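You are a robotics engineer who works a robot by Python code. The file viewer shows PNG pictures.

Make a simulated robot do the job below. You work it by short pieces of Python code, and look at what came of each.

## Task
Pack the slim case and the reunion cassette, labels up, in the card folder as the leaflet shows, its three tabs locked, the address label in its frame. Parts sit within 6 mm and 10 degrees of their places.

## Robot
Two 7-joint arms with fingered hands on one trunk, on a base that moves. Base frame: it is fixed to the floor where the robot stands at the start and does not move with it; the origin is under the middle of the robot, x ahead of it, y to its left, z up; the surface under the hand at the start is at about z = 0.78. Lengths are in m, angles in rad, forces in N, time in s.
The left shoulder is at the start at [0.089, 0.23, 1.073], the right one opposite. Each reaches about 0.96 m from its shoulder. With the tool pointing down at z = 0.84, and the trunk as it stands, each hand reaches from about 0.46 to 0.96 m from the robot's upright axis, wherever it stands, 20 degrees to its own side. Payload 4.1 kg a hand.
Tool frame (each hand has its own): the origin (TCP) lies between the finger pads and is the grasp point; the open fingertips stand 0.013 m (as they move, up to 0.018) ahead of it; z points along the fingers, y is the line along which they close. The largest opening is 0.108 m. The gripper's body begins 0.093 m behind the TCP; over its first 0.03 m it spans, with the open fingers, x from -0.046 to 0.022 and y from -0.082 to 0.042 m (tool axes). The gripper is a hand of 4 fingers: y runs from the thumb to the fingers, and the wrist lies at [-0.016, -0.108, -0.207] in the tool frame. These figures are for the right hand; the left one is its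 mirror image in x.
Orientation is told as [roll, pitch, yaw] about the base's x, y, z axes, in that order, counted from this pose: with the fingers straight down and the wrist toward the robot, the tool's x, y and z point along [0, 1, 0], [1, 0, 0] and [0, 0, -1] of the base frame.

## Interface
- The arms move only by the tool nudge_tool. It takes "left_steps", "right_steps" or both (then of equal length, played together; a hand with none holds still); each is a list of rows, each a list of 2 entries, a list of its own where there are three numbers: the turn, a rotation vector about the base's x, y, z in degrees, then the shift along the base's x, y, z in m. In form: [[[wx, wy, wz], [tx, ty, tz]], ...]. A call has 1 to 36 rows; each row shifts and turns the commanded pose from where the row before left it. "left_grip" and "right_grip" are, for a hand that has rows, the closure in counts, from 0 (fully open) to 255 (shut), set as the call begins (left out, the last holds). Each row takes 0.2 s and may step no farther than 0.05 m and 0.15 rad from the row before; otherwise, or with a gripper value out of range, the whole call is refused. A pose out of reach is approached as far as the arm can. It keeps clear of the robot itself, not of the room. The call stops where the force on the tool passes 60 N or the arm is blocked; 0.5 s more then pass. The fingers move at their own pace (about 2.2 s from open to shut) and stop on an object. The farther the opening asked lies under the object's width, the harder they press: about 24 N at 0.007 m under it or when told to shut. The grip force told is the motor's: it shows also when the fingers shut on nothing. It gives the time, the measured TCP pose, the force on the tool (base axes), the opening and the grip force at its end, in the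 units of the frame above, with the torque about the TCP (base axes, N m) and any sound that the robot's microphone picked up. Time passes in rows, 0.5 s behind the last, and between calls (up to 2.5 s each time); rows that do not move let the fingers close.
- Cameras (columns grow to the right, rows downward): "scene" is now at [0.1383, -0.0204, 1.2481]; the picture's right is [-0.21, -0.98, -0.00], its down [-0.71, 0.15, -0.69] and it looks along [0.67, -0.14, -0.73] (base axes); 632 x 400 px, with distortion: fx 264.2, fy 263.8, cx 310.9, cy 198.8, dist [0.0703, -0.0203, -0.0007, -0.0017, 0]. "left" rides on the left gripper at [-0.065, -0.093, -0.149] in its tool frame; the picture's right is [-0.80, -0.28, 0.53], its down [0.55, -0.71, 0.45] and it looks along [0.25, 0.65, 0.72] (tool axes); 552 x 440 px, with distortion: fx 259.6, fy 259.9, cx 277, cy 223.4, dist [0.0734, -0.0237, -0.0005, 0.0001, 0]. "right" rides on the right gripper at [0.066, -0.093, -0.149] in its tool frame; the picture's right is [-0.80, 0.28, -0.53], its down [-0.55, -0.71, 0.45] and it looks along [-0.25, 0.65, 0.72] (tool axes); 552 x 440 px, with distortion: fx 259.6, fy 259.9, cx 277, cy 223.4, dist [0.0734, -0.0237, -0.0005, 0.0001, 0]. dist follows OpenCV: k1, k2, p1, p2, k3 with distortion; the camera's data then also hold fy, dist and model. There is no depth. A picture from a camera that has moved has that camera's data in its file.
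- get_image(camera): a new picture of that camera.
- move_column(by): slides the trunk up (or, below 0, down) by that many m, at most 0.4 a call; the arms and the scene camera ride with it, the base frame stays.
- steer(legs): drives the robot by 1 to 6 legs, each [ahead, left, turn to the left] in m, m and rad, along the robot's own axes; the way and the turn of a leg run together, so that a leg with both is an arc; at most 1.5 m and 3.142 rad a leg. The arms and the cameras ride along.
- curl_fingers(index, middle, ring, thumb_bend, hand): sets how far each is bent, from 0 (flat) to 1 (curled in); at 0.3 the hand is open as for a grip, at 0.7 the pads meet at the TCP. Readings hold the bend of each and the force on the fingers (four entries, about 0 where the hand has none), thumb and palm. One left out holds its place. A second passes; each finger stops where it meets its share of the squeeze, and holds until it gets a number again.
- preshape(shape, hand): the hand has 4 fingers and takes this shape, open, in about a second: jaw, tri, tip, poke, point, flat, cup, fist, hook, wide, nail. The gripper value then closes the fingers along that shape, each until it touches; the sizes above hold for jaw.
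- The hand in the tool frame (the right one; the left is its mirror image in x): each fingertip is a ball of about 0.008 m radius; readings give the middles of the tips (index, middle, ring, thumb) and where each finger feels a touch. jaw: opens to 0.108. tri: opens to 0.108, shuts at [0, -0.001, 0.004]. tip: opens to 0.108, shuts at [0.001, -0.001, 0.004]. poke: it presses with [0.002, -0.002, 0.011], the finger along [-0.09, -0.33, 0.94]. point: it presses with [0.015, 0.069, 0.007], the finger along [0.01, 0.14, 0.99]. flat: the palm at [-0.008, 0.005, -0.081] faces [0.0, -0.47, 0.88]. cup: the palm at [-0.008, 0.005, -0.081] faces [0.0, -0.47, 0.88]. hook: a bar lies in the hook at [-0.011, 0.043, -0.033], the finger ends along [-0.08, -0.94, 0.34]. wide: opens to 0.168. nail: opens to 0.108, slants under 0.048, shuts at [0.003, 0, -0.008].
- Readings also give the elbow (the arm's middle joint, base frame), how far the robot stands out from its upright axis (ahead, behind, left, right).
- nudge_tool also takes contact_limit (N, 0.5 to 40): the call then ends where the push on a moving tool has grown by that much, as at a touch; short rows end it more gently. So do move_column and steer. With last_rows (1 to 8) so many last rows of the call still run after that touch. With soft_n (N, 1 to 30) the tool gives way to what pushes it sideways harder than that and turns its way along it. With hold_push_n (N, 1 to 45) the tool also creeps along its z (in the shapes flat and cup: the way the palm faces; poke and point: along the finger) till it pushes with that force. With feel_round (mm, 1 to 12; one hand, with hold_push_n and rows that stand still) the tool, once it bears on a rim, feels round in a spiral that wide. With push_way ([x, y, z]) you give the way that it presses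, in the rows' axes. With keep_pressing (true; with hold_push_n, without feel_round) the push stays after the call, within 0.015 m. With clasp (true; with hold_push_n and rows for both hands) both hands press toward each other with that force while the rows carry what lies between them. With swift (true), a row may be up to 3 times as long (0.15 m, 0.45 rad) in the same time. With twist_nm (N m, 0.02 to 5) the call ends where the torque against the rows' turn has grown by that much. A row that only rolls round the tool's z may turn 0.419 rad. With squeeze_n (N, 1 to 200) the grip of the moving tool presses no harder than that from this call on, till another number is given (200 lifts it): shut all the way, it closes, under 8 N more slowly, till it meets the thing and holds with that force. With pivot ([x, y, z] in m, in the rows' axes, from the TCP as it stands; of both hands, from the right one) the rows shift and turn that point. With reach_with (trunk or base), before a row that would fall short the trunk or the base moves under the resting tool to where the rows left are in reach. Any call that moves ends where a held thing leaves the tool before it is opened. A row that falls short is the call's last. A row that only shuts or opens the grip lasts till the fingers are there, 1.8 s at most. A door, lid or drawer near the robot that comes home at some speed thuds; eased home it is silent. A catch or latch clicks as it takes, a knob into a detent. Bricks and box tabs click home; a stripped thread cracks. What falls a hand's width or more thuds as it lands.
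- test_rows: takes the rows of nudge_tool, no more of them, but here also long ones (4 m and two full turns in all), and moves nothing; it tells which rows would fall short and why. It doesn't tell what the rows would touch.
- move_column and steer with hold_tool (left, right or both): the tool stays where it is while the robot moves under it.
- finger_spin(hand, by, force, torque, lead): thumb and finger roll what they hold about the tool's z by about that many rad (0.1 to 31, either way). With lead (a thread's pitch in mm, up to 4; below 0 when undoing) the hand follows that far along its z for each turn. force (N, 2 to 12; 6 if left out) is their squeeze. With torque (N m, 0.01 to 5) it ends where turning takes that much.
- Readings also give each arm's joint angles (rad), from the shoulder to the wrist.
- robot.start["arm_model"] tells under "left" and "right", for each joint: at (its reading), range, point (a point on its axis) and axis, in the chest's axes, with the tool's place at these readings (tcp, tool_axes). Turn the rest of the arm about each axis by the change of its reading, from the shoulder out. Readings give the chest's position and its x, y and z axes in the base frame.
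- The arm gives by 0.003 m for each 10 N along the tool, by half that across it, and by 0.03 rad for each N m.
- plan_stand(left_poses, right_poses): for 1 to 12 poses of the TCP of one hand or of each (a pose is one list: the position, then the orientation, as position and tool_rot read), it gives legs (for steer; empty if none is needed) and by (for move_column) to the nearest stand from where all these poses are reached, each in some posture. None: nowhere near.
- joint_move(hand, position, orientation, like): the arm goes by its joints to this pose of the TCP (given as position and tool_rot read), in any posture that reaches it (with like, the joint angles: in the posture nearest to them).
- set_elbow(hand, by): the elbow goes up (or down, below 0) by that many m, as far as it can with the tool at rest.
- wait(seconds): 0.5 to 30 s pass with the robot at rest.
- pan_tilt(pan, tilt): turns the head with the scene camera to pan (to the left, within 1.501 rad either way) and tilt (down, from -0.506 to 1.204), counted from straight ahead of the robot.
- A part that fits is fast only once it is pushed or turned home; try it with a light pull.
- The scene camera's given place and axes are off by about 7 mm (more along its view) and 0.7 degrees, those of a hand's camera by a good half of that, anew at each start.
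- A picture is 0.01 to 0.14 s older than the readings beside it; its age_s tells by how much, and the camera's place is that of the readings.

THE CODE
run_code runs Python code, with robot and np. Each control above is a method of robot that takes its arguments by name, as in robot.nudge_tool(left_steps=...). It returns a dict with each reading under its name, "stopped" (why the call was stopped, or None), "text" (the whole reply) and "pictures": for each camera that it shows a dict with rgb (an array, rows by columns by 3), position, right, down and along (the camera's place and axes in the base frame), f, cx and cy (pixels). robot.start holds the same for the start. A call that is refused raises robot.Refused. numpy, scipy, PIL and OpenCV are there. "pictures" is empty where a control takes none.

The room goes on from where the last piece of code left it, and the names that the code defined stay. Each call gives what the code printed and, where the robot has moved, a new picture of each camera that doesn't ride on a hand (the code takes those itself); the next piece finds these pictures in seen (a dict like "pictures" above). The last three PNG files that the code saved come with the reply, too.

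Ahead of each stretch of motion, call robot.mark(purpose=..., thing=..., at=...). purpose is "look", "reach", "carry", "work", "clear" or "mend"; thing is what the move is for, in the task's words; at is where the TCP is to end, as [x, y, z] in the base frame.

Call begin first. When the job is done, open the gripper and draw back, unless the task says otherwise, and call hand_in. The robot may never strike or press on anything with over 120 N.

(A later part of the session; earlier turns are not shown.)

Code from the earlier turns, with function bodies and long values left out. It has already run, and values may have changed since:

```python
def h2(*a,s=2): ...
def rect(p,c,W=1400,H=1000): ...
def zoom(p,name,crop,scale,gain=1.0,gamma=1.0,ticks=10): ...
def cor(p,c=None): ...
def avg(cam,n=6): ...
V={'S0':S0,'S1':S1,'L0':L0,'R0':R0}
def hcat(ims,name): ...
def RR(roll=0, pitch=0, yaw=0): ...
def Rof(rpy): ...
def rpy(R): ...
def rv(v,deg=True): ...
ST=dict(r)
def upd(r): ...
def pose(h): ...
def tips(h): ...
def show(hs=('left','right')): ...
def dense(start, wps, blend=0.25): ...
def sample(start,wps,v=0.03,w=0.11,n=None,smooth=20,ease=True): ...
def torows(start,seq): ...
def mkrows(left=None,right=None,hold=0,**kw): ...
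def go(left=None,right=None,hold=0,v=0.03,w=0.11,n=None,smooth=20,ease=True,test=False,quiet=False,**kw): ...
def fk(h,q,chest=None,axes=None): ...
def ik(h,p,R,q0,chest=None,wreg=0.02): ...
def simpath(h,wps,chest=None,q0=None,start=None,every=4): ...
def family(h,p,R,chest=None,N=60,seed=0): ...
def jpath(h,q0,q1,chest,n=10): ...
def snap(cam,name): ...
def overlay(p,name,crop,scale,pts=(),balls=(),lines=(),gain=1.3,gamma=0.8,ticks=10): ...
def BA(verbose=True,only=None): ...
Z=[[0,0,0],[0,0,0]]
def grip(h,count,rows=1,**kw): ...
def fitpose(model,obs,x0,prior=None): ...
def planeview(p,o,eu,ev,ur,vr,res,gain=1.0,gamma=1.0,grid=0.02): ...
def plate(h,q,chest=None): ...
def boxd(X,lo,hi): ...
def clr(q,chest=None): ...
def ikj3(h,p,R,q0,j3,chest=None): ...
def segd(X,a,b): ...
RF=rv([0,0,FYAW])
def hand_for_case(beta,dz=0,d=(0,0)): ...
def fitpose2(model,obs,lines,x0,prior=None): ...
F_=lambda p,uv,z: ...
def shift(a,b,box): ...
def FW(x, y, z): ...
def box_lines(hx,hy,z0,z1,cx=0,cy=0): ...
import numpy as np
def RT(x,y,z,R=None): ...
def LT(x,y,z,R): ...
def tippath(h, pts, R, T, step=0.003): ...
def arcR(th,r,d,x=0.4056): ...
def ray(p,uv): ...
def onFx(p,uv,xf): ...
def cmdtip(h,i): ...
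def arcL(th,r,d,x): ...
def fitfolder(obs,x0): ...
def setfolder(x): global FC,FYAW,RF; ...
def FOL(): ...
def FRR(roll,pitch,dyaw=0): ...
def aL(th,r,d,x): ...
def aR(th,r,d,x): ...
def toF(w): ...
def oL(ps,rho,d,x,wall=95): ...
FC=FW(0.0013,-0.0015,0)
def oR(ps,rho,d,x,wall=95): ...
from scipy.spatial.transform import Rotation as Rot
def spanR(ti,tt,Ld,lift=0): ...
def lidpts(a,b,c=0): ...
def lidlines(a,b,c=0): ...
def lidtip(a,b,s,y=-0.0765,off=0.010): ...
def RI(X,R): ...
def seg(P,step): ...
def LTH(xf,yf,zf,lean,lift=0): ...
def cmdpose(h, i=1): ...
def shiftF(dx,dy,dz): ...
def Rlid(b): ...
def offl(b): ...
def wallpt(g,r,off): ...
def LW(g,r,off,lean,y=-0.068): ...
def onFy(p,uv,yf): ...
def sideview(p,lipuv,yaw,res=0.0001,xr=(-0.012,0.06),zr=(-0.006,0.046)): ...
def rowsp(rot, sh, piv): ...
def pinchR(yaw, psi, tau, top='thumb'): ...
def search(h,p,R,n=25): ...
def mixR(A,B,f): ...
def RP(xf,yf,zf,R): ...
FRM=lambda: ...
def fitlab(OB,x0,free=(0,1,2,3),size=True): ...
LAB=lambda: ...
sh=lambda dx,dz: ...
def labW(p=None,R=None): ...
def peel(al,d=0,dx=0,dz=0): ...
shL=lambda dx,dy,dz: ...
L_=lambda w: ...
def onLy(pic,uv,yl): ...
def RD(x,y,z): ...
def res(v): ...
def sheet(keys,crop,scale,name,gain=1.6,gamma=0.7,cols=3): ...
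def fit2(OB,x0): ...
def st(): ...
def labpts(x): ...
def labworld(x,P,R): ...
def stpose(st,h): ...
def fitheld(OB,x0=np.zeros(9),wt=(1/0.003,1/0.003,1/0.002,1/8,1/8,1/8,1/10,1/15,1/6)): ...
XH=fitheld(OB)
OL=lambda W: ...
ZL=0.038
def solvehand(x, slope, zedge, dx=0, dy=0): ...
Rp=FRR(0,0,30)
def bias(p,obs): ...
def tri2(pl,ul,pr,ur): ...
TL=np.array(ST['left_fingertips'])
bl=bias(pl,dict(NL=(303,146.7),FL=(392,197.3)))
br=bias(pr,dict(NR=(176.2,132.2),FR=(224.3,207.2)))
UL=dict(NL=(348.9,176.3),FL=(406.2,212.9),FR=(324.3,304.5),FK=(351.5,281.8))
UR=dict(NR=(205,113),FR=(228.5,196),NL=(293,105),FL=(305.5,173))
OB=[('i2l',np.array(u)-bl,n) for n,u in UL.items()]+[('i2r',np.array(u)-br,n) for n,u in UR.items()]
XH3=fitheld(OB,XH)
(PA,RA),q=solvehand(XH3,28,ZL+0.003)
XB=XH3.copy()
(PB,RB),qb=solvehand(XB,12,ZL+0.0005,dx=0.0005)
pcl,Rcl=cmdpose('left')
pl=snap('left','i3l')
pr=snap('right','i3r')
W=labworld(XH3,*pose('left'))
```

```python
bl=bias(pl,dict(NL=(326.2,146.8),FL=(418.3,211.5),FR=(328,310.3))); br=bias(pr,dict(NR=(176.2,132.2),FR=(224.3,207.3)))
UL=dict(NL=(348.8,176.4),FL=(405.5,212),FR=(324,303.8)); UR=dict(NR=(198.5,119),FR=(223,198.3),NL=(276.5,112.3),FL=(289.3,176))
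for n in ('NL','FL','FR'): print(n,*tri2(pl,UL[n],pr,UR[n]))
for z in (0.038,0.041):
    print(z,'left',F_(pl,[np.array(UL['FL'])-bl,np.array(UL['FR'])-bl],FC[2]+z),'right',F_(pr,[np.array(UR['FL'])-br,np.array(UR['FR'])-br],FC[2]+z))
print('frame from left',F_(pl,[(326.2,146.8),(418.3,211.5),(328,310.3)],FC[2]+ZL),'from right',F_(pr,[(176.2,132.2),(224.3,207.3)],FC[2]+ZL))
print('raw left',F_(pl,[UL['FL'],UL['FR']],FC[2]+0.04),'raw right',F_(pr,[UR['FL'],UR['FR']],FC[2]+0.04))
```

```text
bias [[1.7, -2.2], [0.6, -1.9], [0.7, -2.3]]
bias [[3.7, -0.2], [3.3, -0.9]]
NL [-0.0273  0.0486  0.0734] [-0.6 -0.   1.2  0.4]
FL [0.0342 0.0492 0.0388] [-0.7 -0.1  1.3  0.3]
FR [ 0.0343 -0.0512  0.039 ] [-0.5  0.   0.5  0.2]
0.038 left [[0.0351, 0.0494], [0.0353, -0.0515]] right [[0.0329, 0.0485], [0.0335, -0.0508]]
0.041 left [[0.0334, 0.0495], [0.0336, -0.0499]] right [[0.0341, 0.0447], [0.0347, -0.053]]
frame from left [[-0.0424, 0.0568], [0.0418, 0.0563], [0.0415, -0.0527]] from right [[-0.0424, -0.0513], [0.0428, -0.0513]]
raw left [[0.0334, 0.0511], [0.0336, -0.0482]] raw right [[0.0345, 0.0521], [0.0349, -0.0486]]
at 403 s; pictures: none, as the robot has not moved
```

```python
W={k:toF(v) for k,v in labworld(XH3,*pose('left')).items()}; m=(W['FL']+W['FR'])/2; print('model now',m.round(4))
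off=m-np.array([0.0343,-0.001,0.0389]); print('off',off.round(4))
wps=[]
for s in (0.25,0.5,0.75,1.0):
    X=XH3.copy(); X[6]=XH3[6]+(-31-XH3[6])*s; f=max(0,1-2.5*s); X[7]*=f; X[8]*=f
    (P,R),q=solvehand(X,28+(12.5-28)*s,ZL+0.0005+off[2],dx=off[0]+0.0006*s-0.0005*(1-s),dy=off[1]-0.0005); wps.append((P,R)); print(q.round(4))
XB=X
Hr=RP(0.026,-0.002,ZL+0.024,Rp)
go(left=wps,right=[Hr],v=0.003,w=0.05,n=12,test=True)
robot.mark(purpose='carry',thing='address label: lay it into its frame',at=wps[-1][0].tolist())
r=go(left=wps,right=[Hr],n=12,hold=2,quiet=True); show(['left','right']); print(toF(pose('left')[0]).round(4),[toF(t).round(4).tolist() for t in tips('left')],toF(tips('right')[0]).round(4))
pl=snap('left','i4l'); pr=snap('right','i4r')
zoom(pl,'a.png',(270,130,490,380),4.5,2.0,0.8,10)
zoom(pr,'b.png',(170,60,380,250),5.5,1.5,0.8,10)
```

```text
model now [ 0.0359 -0.0018  0.04  ]
off [ 0.0016 -0.0008  0.0011]
[-2.16000e-02 -3.43000e-02  7.00000e-02  1.06739e+01  3.48212e+01
  8.61650e+00]
[-2.19000e-02 -3.41000e-02  6.77000e-02  8.29880e+00  4.07242e+01
  8.55030e+00]
[-2.14000e-02 -3.41000e-02  6.61000e-02  9.49100e+00  4.62137e+01
  9.37140e+00]
[-2.05000e-02 -3.41000e-02  6.43000e-02  1.09485e+01  5.16881e+01
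  1.04719e+01]
12 rows: every row is in reach
left fingertips at the last pose, as now bent (base frame): [[0.39, -0.596, 0.838], [0.381, -0.611, 0.842], [0.375, -0.627, 0.85], [0.394, -0.604, 0.847]]
right fingertips at the last pose, as now bent (base frame): [[0.442, -0.586, 0.843], [0.487, -0.651, 0.904], [0.503, -0.648, 0.91], [0.454, -0.616, 0.872]]
t 406.4 stopped None base [-0.1063, -0.5288, -0.007] chest [-0.1017, -0.5304, 1.1959]
left pos [0.3853, -0.6018, 0.8459] rpy [ 14.   37.3 162.3] F [-0.1, -0.6, 0.5] M [0.06, -0.02, 0.02] w 0.0 gf 24.2 jaw
   elbow [0.3166, -0.2323, 1.0264] q [1.005, 0.393, -1.033, 1.695, -1.96, 1.587, 0.892] ff [10.1, 6.4, 0.0, 0.0, 16.2, 0.1]
   tips [[0.3869, -0.5955, 0.8389], [0.3783, -0.6108, 0.8421], [0.3726, -0.6252, 0.8494], [0.392, -0.6016, 0.8475]]
right pos [0.4728, -0.6459, 0.844] rpy [  0.   -0.3 106.2] F [1.3, 0.3, 0.6] M [0.03, 0.0, -0.02] w 0.0002 gf 0.0 point
   elbow [0.256, -0.9718, 1.0319] q [0.836, 0.735, -0.792, 1.761, 1.62, -1.353, -0.895] ff [0.0, 0.1, 0.0, 0.0, 0.1, 0.1]
   tips [[0.4405, -0.5854, 0.8441], [0.4863, -0.6502, 0.9052], [0.5021, -0.6481, 0.9108], [0.4523, -0.6162, 0.8734]]
  >> left_mean force: [0.01, 0.1, 0.12]
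  >> left_touch: [[-0.0085, 0.0003, 0.0031], [0.0093, -0.0001, 0.0036], -, [-0.0013, -0.0002, 0.0034]]
  >> right_mean force: [0.15, -0.02, 0.2]
  >> left joints allow a turn about the tool's z of: [2.967, -2.793]
  >> right joints allow a turn about the tool's z of: [1.571, -1.745]
[-0.0233 -0.0321  0.0642] [[-0.0233, -0.0256, 0.0572], [-0.0278, -0.0425, 0.0604], [-0.0299, -0.0579, 0.0677], [-0.0168, -0.0303, 0.0658]] [ 0.0263 -0.0028  0.0624]
at 406 s; pictures: scene, a.png, b.png
```

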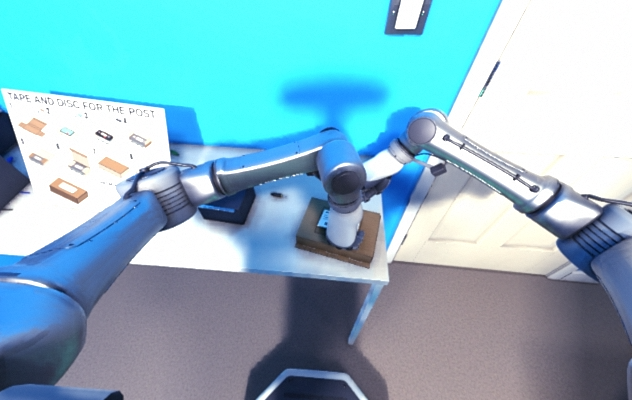

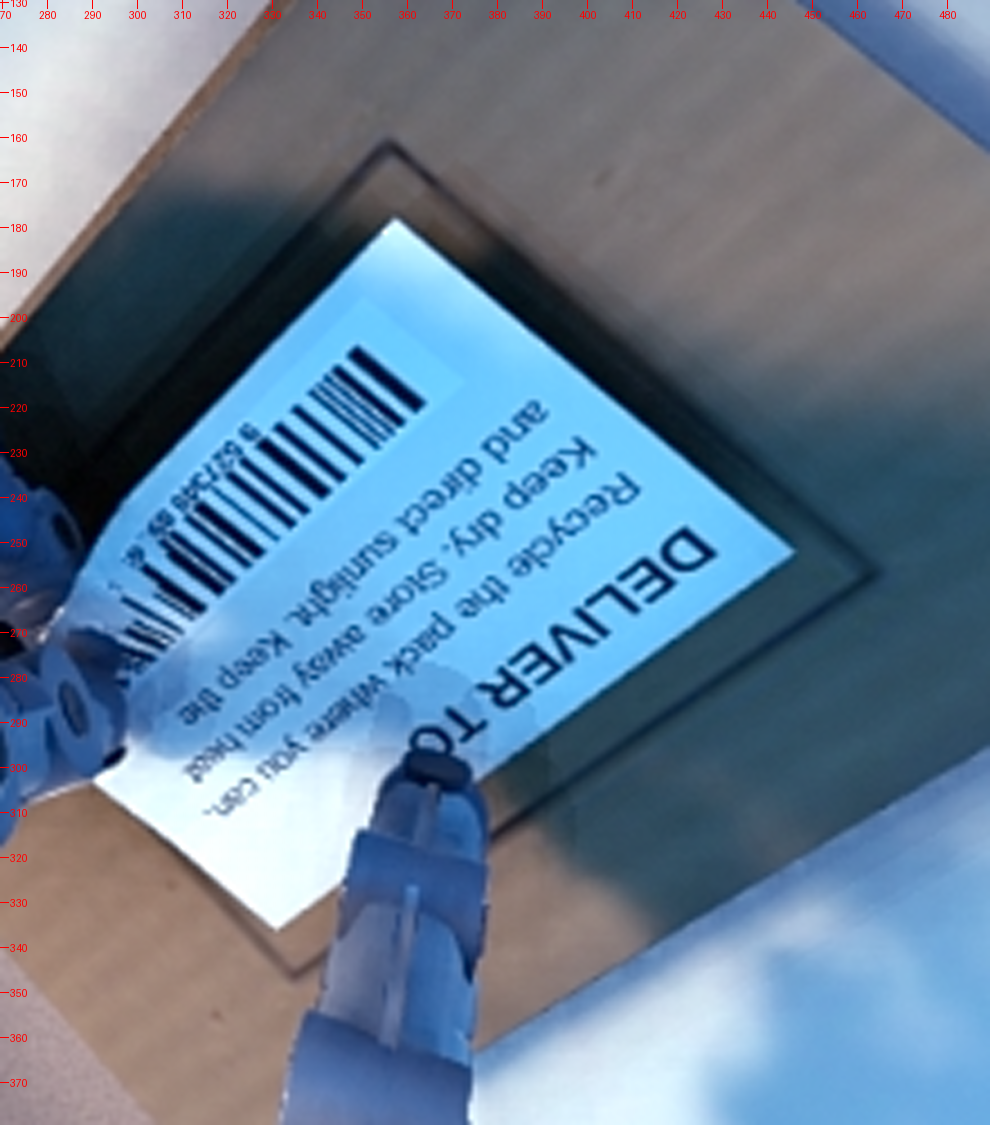

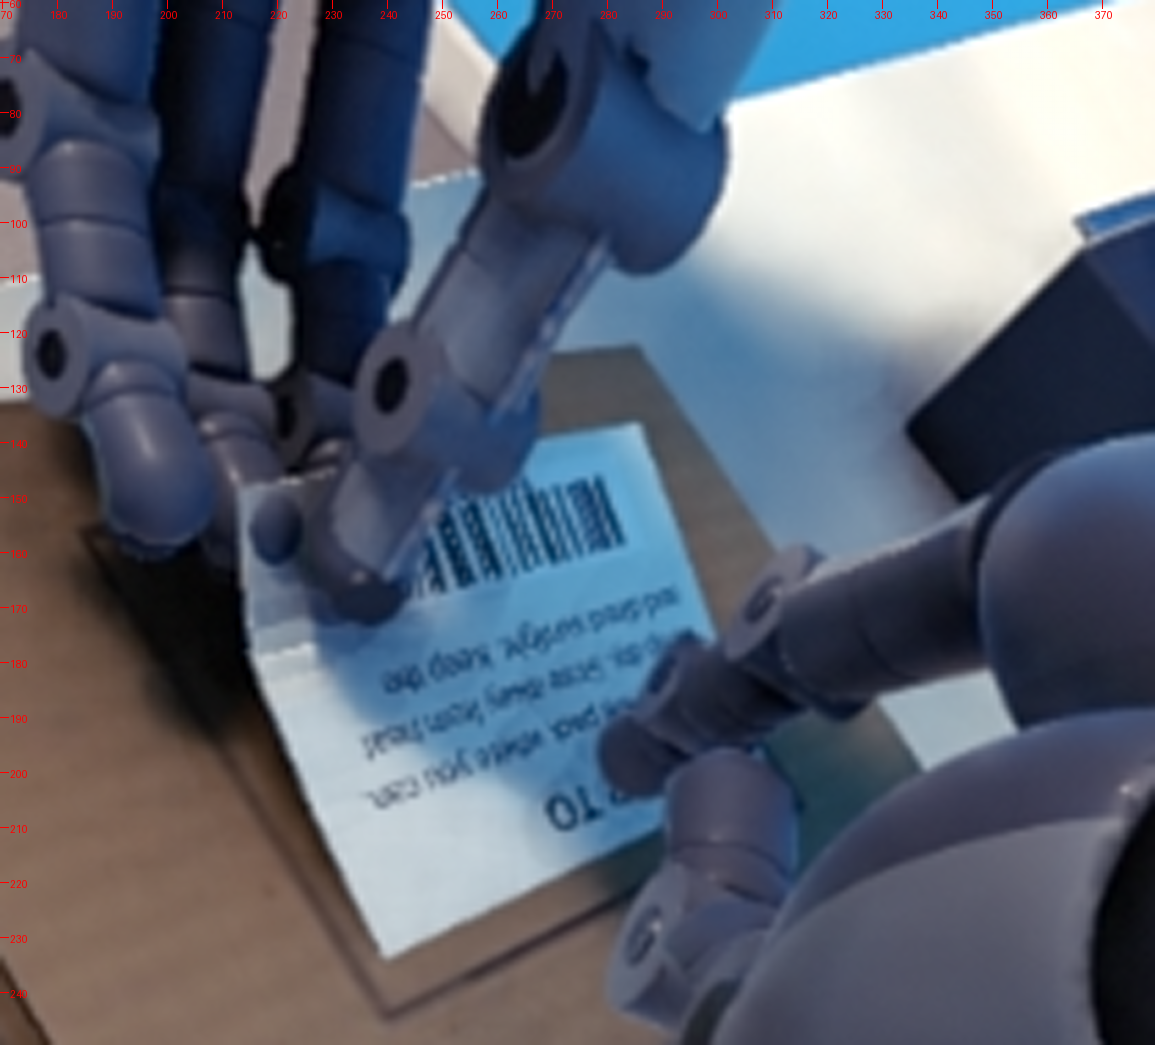

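```python
fr=np.array(F_(pl,[(355.8,161),(464,257),(335.2,346.3)],FC[2]+ZL)); lb=np.array(F_(pl,[(446.3,252),(330.8,336.2)],FC[2]+ZL+0.0005))
print('frame',fr.tolist(),'label',lb.tolist(),'label-frame',(lb-fr[1:]).round(4).tolist())
fr=np.array(F_(pr,[(184.5,156.5),(240.3,244.5)],FC[2]+ZL)); lb=np.array(F_(pr,[(239.5,233.6)],FC[2]+ZL+0.0005)); print('right cam',fr.tolist(),(lb-fr[1:]).round(4).tolist())
```

```text
frame [[-0.0423, 0.0566], [0.0427, 0.0558], [0.0421, -0.0524]] label [[0.0347, 0.0515], [0.0344, -0.0488]] label-frame [[-0.008, -0.0043], [-0.0077, 0.0036]]
right cam [[-0.0417, -0.0517], [0.0437, -0.0517]] [[-0.008, 0.0046]]
at 406 s; pictures: none, as the robot has not moved
```

```python
robot.mark(purpose='work',thing='address label: press it on in its frame',at=RP(0.025,-0.002,ZL+0.0065,Rp)[0].tolist())
pL,RLh=pose('left')
r=go(left=[(pL+RF@np.array([0.0003,0,-0.003]),RLh)],right=[RP(0.025,-0.002,ZL+0.0095,Rp)],n=4,quiet=True)
print(ST['right_contact_force'],toF(tips('right')[0]).round(4),ST['right_finger forces'])
r=upd(robot.nudge_tool(right_steps=[Z]*6,hold_push_n=7,keep_pressing=True)); show(['left','right']); print(toF(pose('left')[0]).round(4),[toF(t).round(4).tolist() for t in tips('left')],toF(tips('right')[0]).round(4))
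pl=snap('left','i5l'); pr=snap('right','i5r')
zoom(pl,'a.png',(270,130,490,380),4.5,2.0,0.8,10)
zoom(pr,'b.png',(170,60,380,250),5.5,1.5,0.8,10)
```

```text
[0.0, -0.1, 0.6] [ 0.0283 -0.001   0.046 ] [0.5, 0.2, 0.0, 0.0, 0.0, 0.0]
t 409.4 stopped None base [-0.1063, -0.5288, -0.007] chest [-0.1021, -0.5311, 1.1964]
left pos [0.3879, -0.6022, 0.8424] rpy [ 14.1  37.4 162.3] F [0.8, 0.9, -0.1] M [-0.03, 0.04, 0.03] w 0.0 gf 23.6 jaw
   elbow [0.3149, -0.2308, 1.0202] q [1.002, 0.391, -1.035, 1.684, -1.963, 1.58, 0.883] ff [11.0, 6.4, 0.0, 0.0, 17.6, 0.0]
   tips [[0.3892, -0.5957, 0.8346], [0.3811, -0.6106, 0.8385], [0.3751, -0.6256, 0.8459], [0.3945, -0.6024, 0.8445]]
right pos [0.4751, -0.645, 0.8255] rpy [ 1.000e-01 -5.000e-01  1.058e+02] F [0.0, -1.2, 6.7] M [0.43, 0.23, 0.04] w 0.0002 gf 0.1 point
   elbow [0.2519, -0.9656, 1.0213] q [0.817, 0.716, -0.806, 1.731, 1.597, -1.332, -0.918] ff [7.1, 0.0, 0.0, 0.0, 0.0, 0.0]
   tips [[0.4413, -0.5838, 0.8264], [0.4887, -0.6496, 0.8866], [0.5045, -0.6476, 0.8923], [0.4549, -0.6152, 0.855]]
  >> left_mean force: [0.2, 0.4, 0.03]
  >> left_touch: [[-0.0081, 0.001, 0.0026], [0.0079, 0.0001, 0.0017], -, [-0.0013, -0.0005, 0.0036]]
  >> right_mean force: [0.1, -1.07, 4.24]
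  >> right_still pressing with: 7
  >> right_touch: [[0.0162, 0.0697, 0.006], -, -, -]
  >> right joints allow a turn about the tool's z of: [1.571, -1.745]
[-0.0207 -0.0319  0.0607] [[-0.0209, -0.0253, 0.0529], [-0.0252, -0.0417, 0.0568], [-0.0273, -0.0577, 0.0642], [-0.0142, -0.0305, 0.0628]] [ 0.0266 -0.001   0.0447]
at 409 s; pictures: scene, a.png, b.png
```

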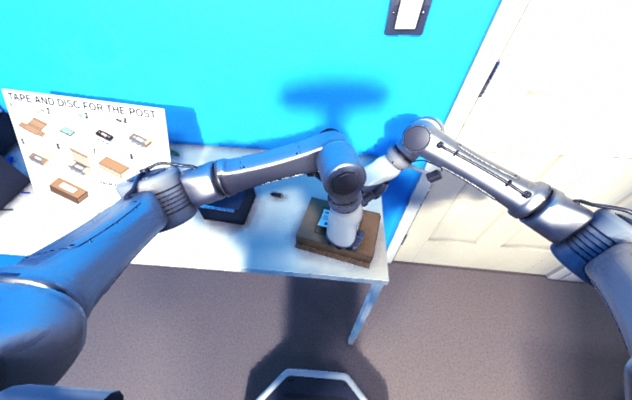

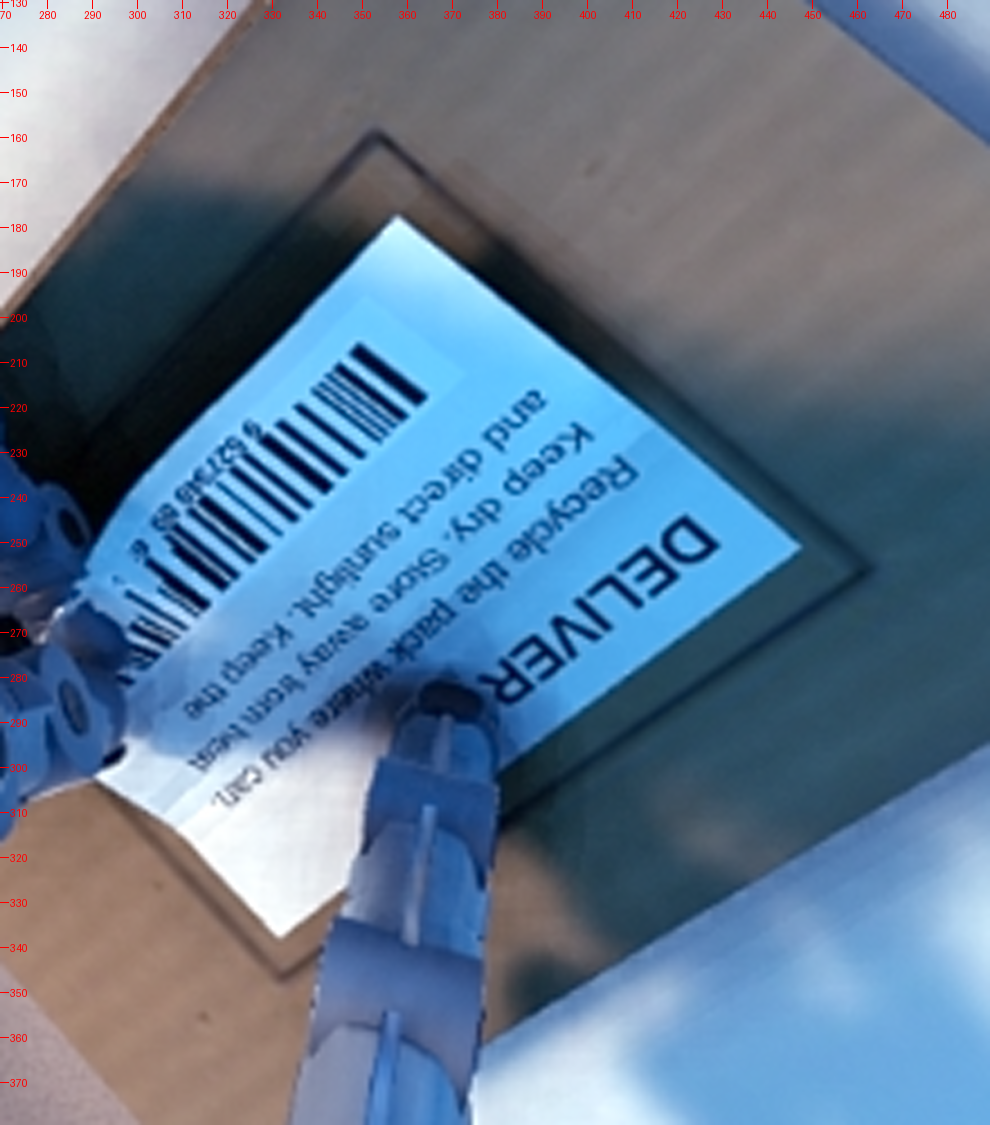

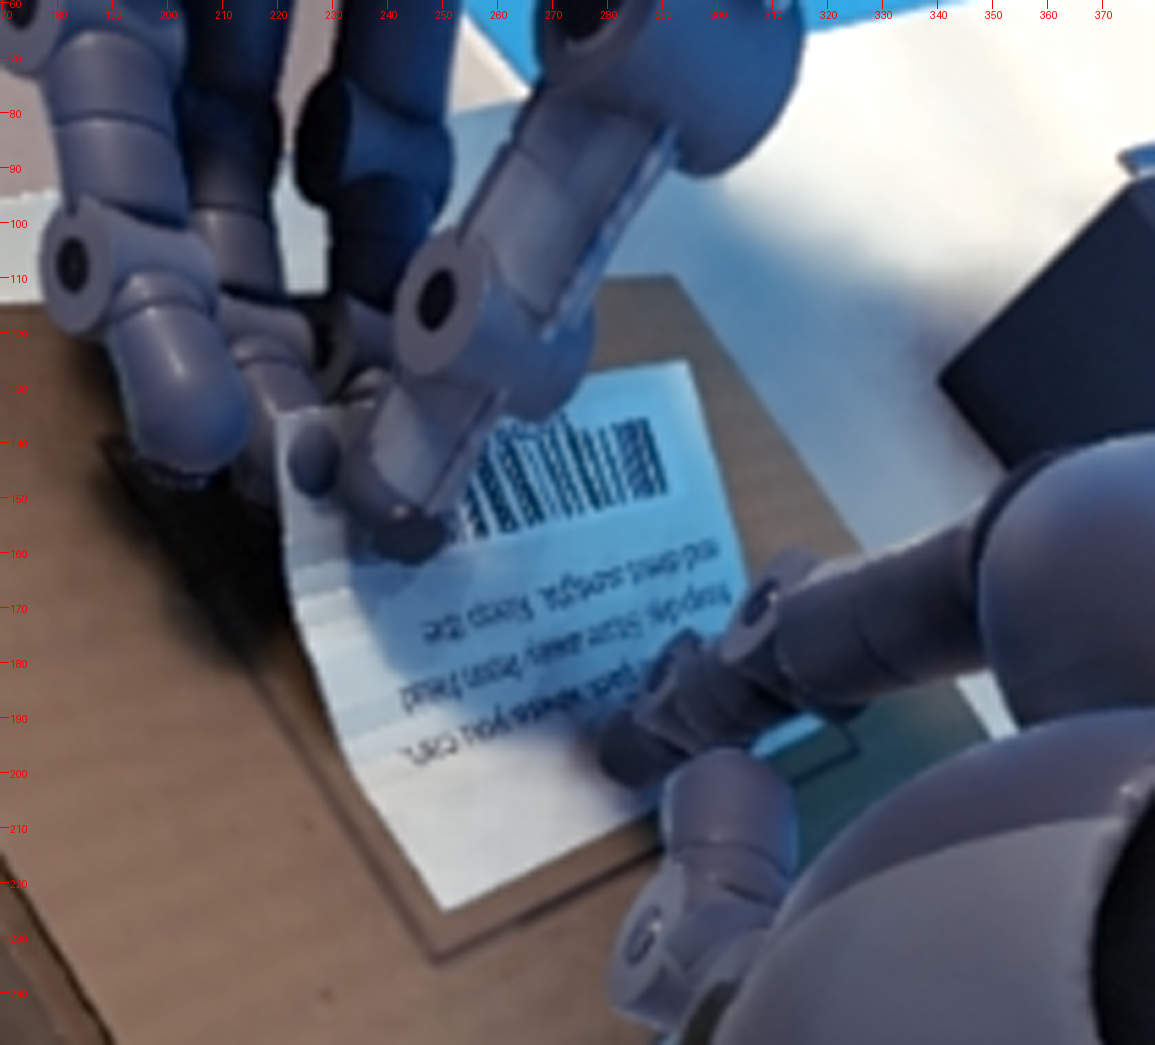

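```python
pL,RLh=pose('left')
robot.mark(purpose='clear',thing='address label: let go of its corner',at=(pL+RF@np.array([-0.028,0,0.022])).tolist())
rows=[Z,Z]+[shiftF(-0.002,0,0.0017)]+[shiftF(-0.004,0,0.003)]*2+[shiftF(-0.006,0,0.0045)]*3
r=upd(robot.nudge_tool(left_steps=rows,left_grip=228,contact_limit=8)); show(['left','right']); print([toF(t).round(4).tolist() for t in tips('left')],toF(tips('right')[0]).round(4))
pl=snap('left','i6l'); pr=snap('right','i6r')
zoom(pl,'a.png',(270,130,490,380),4.5,2.0,0.8,10)
zoom(pr,'b.png',(170,60,380,250),5.5,1.5,0.8,10)
```

```text
t 412.6 stopped None base [-0.1063, -0.5287, -0.007] chest [-0.1025, -0.5307, 1.1964]
left pos [0.3618, -0.5953, 0.8636] rpy [ 14.1  37.4 162.3] F [0.3, 1.0, 0.3] M [-0.03, -0.03, 0.01] w 0.0123 gf 0.0 jaw
   elbow [0.3193, -0.2255, 1.0287] q [1.009, 0.408, -1.026, 1.794, -1.944, 1.621, 0.97] ff [0.0, 0.0, 0.1, 0.0, 0.0, 0.1]
   tips [[0.3593, -0.5863, 0.8506], [0.3506, -0.6018, 0.854], [0.3391, -0.6156, 0.8602], [0.374, -0.5997, 0.8705]]
right pos [0.4761, -0.644, 0.8241] rpy [ 1.000e-01 -6.000e-01  1.057e+02] F [-2.0, 0.9, 7.7] M [0.48, 0.25, 0.07] w 0.0002 gf 0.2 point
   elbow [0.2519, -0.9656, 1.0213] q [0.817, 0.714, -0.805, 1.728, 1.599, -1.332, -0.922] ff [7.3, 0.0, 0.0, 0.0, 0.0, 0.1]
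   tips [[0.4424, -0.5828, 0.8251], [0.4898, -0.6487, 0.8852], [0.5056, -0.6468, 0.8908], [0.4559, -0.6142, 0.8537]]
  >> right_still pressing with: 7
  >> right_touch: [[0.0169, 0.0707, 0.0057], -, -, -]
  >> left joints allow a turn about the tool's z of: [2.967, -2.793]
[[-0.0522, -0.0235, 0.0689], [-0.0569, -0.0406, 0.0723], [-0.0647, -0.0568, 0.0785], [-0.0347, -0.0329, 0.0888]] [0.0274 0.0002 0.0434]
at 413 s; pictures: scene, a.png, b.png
```

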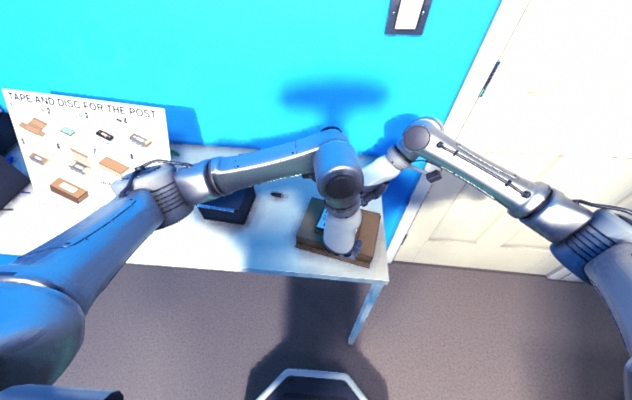

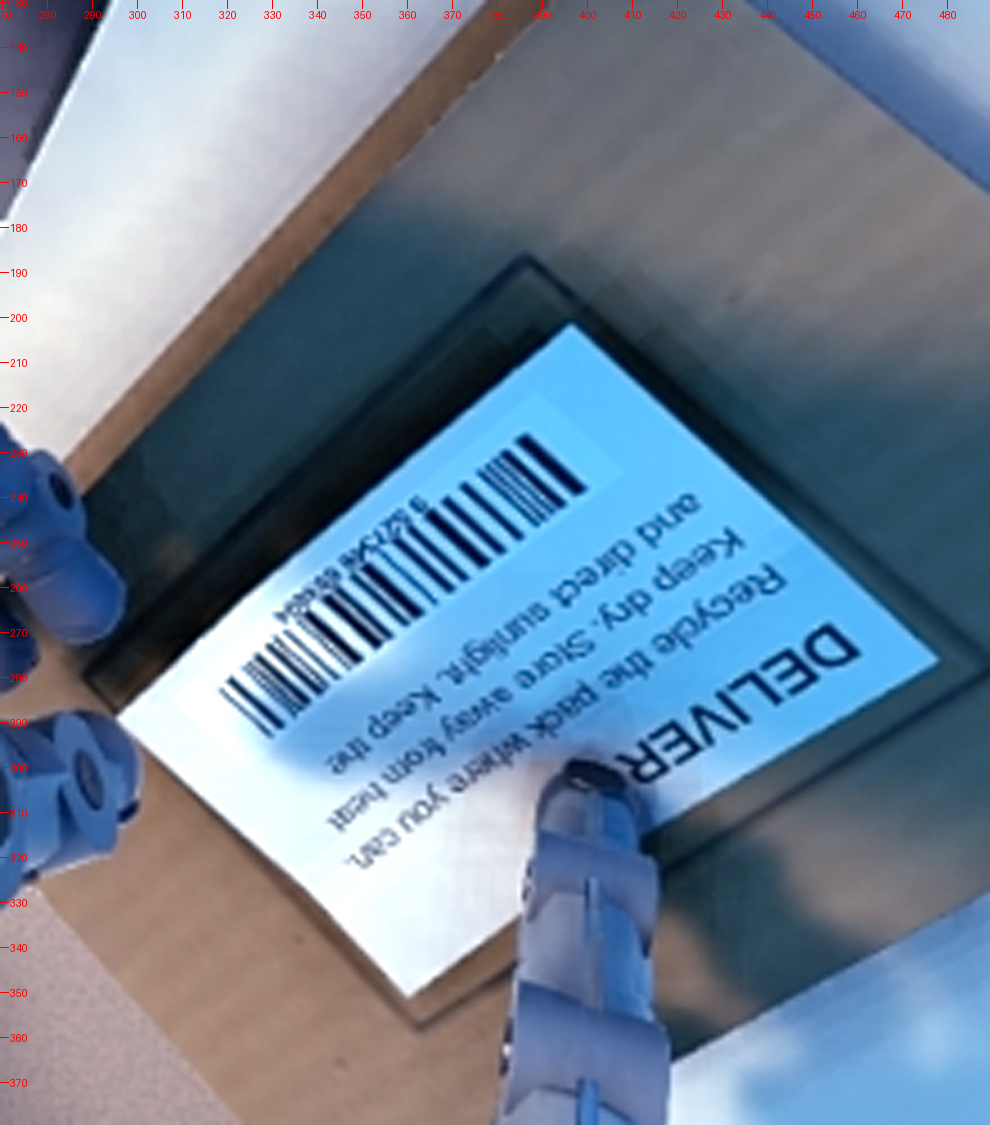

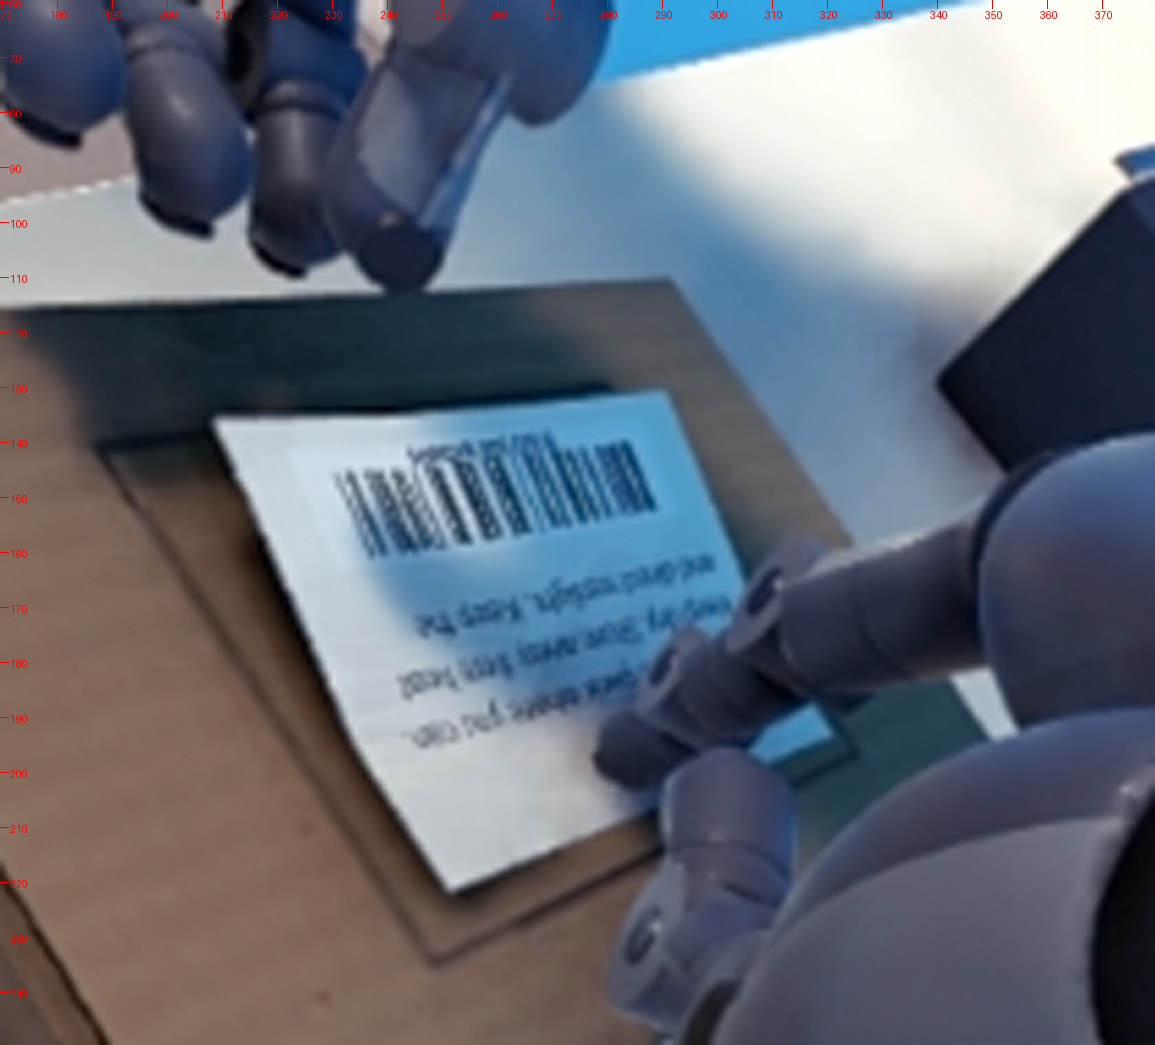

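```python
pL,RLh=pose('left'); goal=FW(-0.125,0.05,0.18)
wl=[(pL+RF@np.array([-0.025,0.008,0.035]),RLh),(goal,RLh)]
go(left=wl,v=0.018,test=True)
robot.mark(purpose='clear',thing='address label: left hand draws back',at=goal.tolist())
r=go(left=wl,v=0.016,hold=1,left_grip=0,quiet=True); show(['left','right']); print(toF(tips('right')[0]).round(4))
pl=snap('left','i7l'); pr=snap('right','i7r')
zoom(pl,'a.png',(330,220,530,420),5,1.6,0.8,10)
zoom(pr,'b.png',(170,90,380,250),5.5,1.5,0.8,10)
```

```text
11 rows: every row is in reach
left fingertips at the last pose, as now bent (base frame): [[0.303, -0.49, 0.949], [0.295, -0.505, 0.953], [0.284, -0.519, 0.959], [0.318, -0.503, 0.968]]
t 416.4 stopped None base [-0.1063, -0.5288, -0.007] chest [-0.1024, -0.5294, 1.1979]
left pos [0.3062, -0.4996, 0.9629] rpy [ 14.1  37.4 162.3] F [0.3, 0.5, 0.5] M [0.01, -0.02, 0.0] w 0.105 gf 0.0 jaw
   elbow [0.3099, -0.1431, 1.0866] q [1.059, 0.661, -0.906, 2.164, -1.703, 1.716, 1.143] ff [0.0, 0.0, 0.0, 0.0, 0.0, 0.0]
   tips [[0.2657, -0.4786, 0.9211], [0.2564, -0.4948, 0.9235], [0.248, -0.5103, 0.9296], [0.3497, -0.5208, 0.9994]]
right pos [0.4763, -0.6438, 0.8246] rpy [ 1.000e-01 -6.000e-01  1.057e+02] F [-0.9, -0.6, 8.9] M [0.56, 0.3, 0.09] w 0.104 gf 0.0 point
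   elbow [0.2518, -0.9636, 1.0243] q [0.815, 0.712, -0.806, 1.724, 1.599, -1.332, -0.925] ff [8.3, 0.0, 0.0, 0.1, 0.0, 0.0]
   tips [[0.4442, -0.5833, 0.8254], [0.49, -0.6485, 0.8857], [0.5058, -0.6466, 0.8913], [0.4561, -0.614, 0.8542]]
  >> right_still pressing with: 7
  >> right_touch: [[0.0167, 0.0702, 0.0061], -, -, -]
  >> left joints allow a turn about the tool's z of: [2.269, -2.618]
[0.0294 0.0001 0.0437]
at 416 s; pictures: scene, a.png, b.png
```

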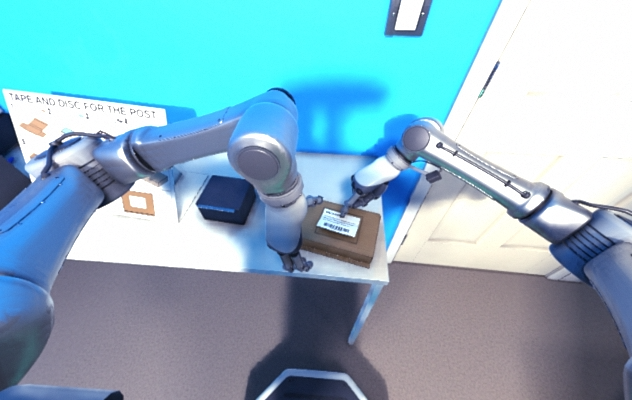

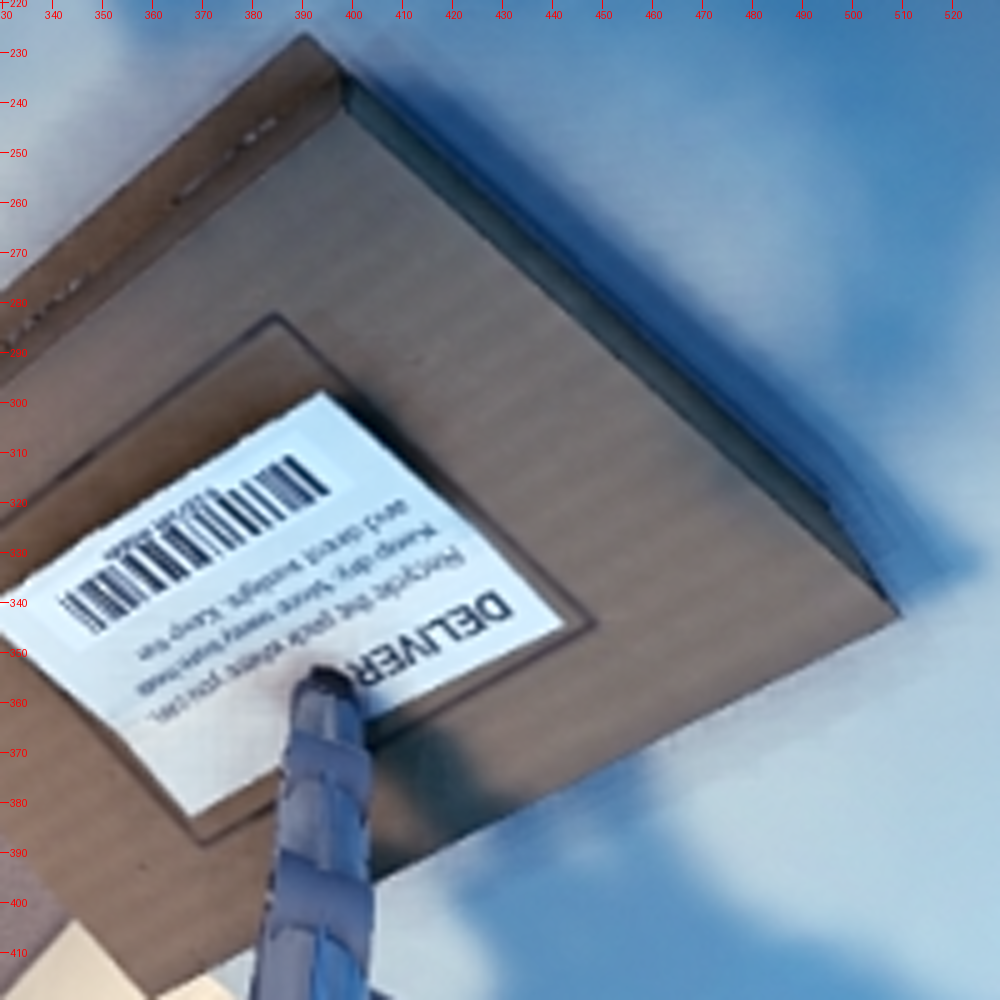

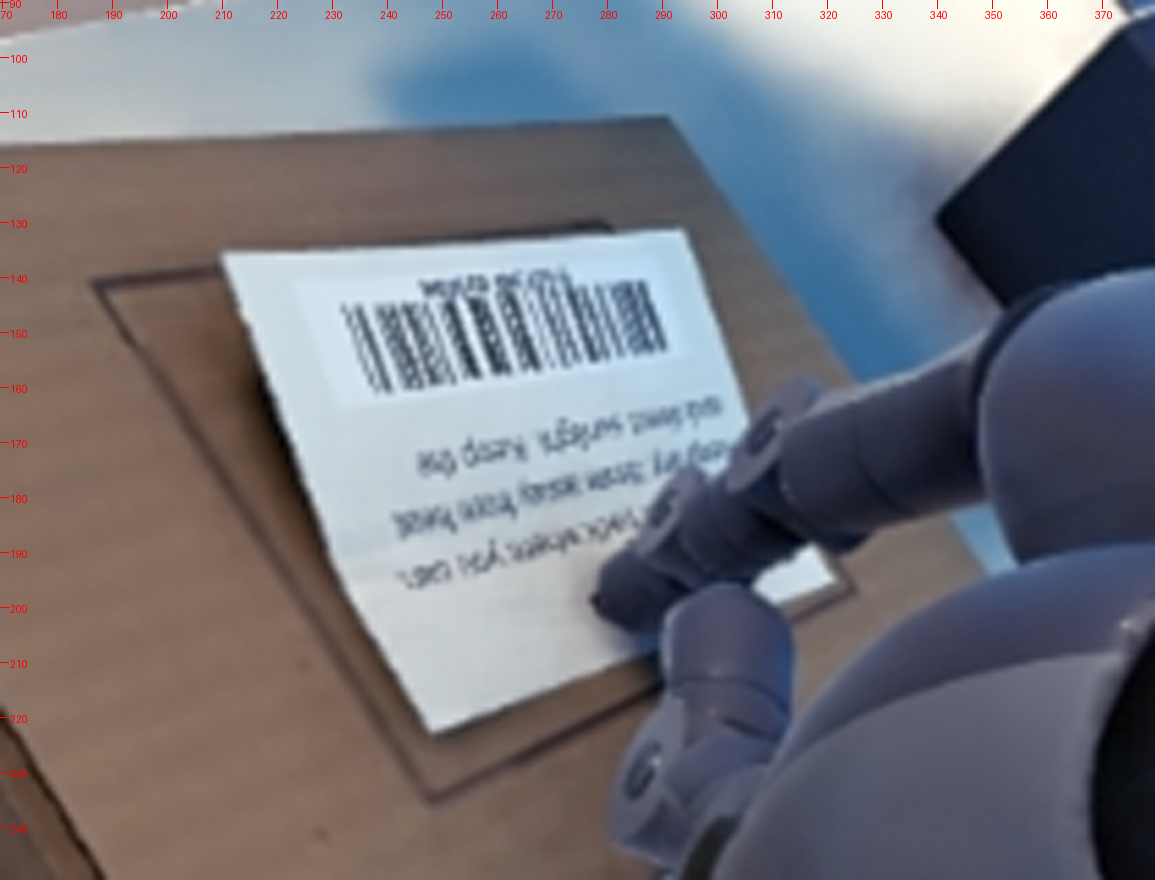

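```python
pcr,Rcr=cmdpose('right'); pm,Rm=pose('right'); print((pcr-pm).round(4))
goal=RP(0.0,0.0,ZL+0.022,Rp)
robot.mark(purpose='work',thing='address label: press its middle on',at=RP(0,0,ZL+0.006,Rp)[0].tolist())
up=pm+np.array([0,0,0.012])
seq=[(pm+np.array([0,0,0.002]),Rm),(up,Rm)]+sample((up,Rm),[(up*0.7+goal[0]*0.3+np.array([0,0,0.004]),Rp),goal],n=3)
st0=(pcr,Rm)
r=upd(robot.nudge_tool(right_steps=torows(st0,seq)+[Z])); show('right'); print(toF(tips('right')[0]).round(4))
pl=snap('left','i8l'); pr=snap('right','i8r')
zoom(pl,'a.png',(305,265,465,405),7,1.5,0.8,10)
zoom(pr,'b.png',(170,110,380,290),5.5,1.5,0.8,10)
```

```text
[-0.0005 -0.0013 -0.0021]
t 418.0 stopped None base [-0.1063, -0.5288, -0.007] chest [-0.1011, -0.5293, 1.1983]
right pos [0.4485, -0.6369, 0.8432] rpy [ -0.2   1.1 105.9] F [-0.5, 0.2, -0.2] M [-0.01, -0.02, 0.02] w 0.0 gf 0.0 point
   elbow [0.248, -0.9754, 1.0285] q [0.803, 0.749, -0.81, 1.868, 1.564, -1.333, -0.813] ff [0.0, 0.0, 0.1, 0.0, 0.0, 0.0]
   tips [[0.415, -0.5759, 0.8416], [0.4614, -0.6399, 0.9046], [0.4771, -0.6378, 0.9104], [0.4278, -0.6065, 0.8717]]
  >> right joints allow a turn about the tool's z of: [2.269, -2.793]
[-0.0008  0.0002  0.0599]
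at 418 s; pictures: scene, a.png, b.png
```

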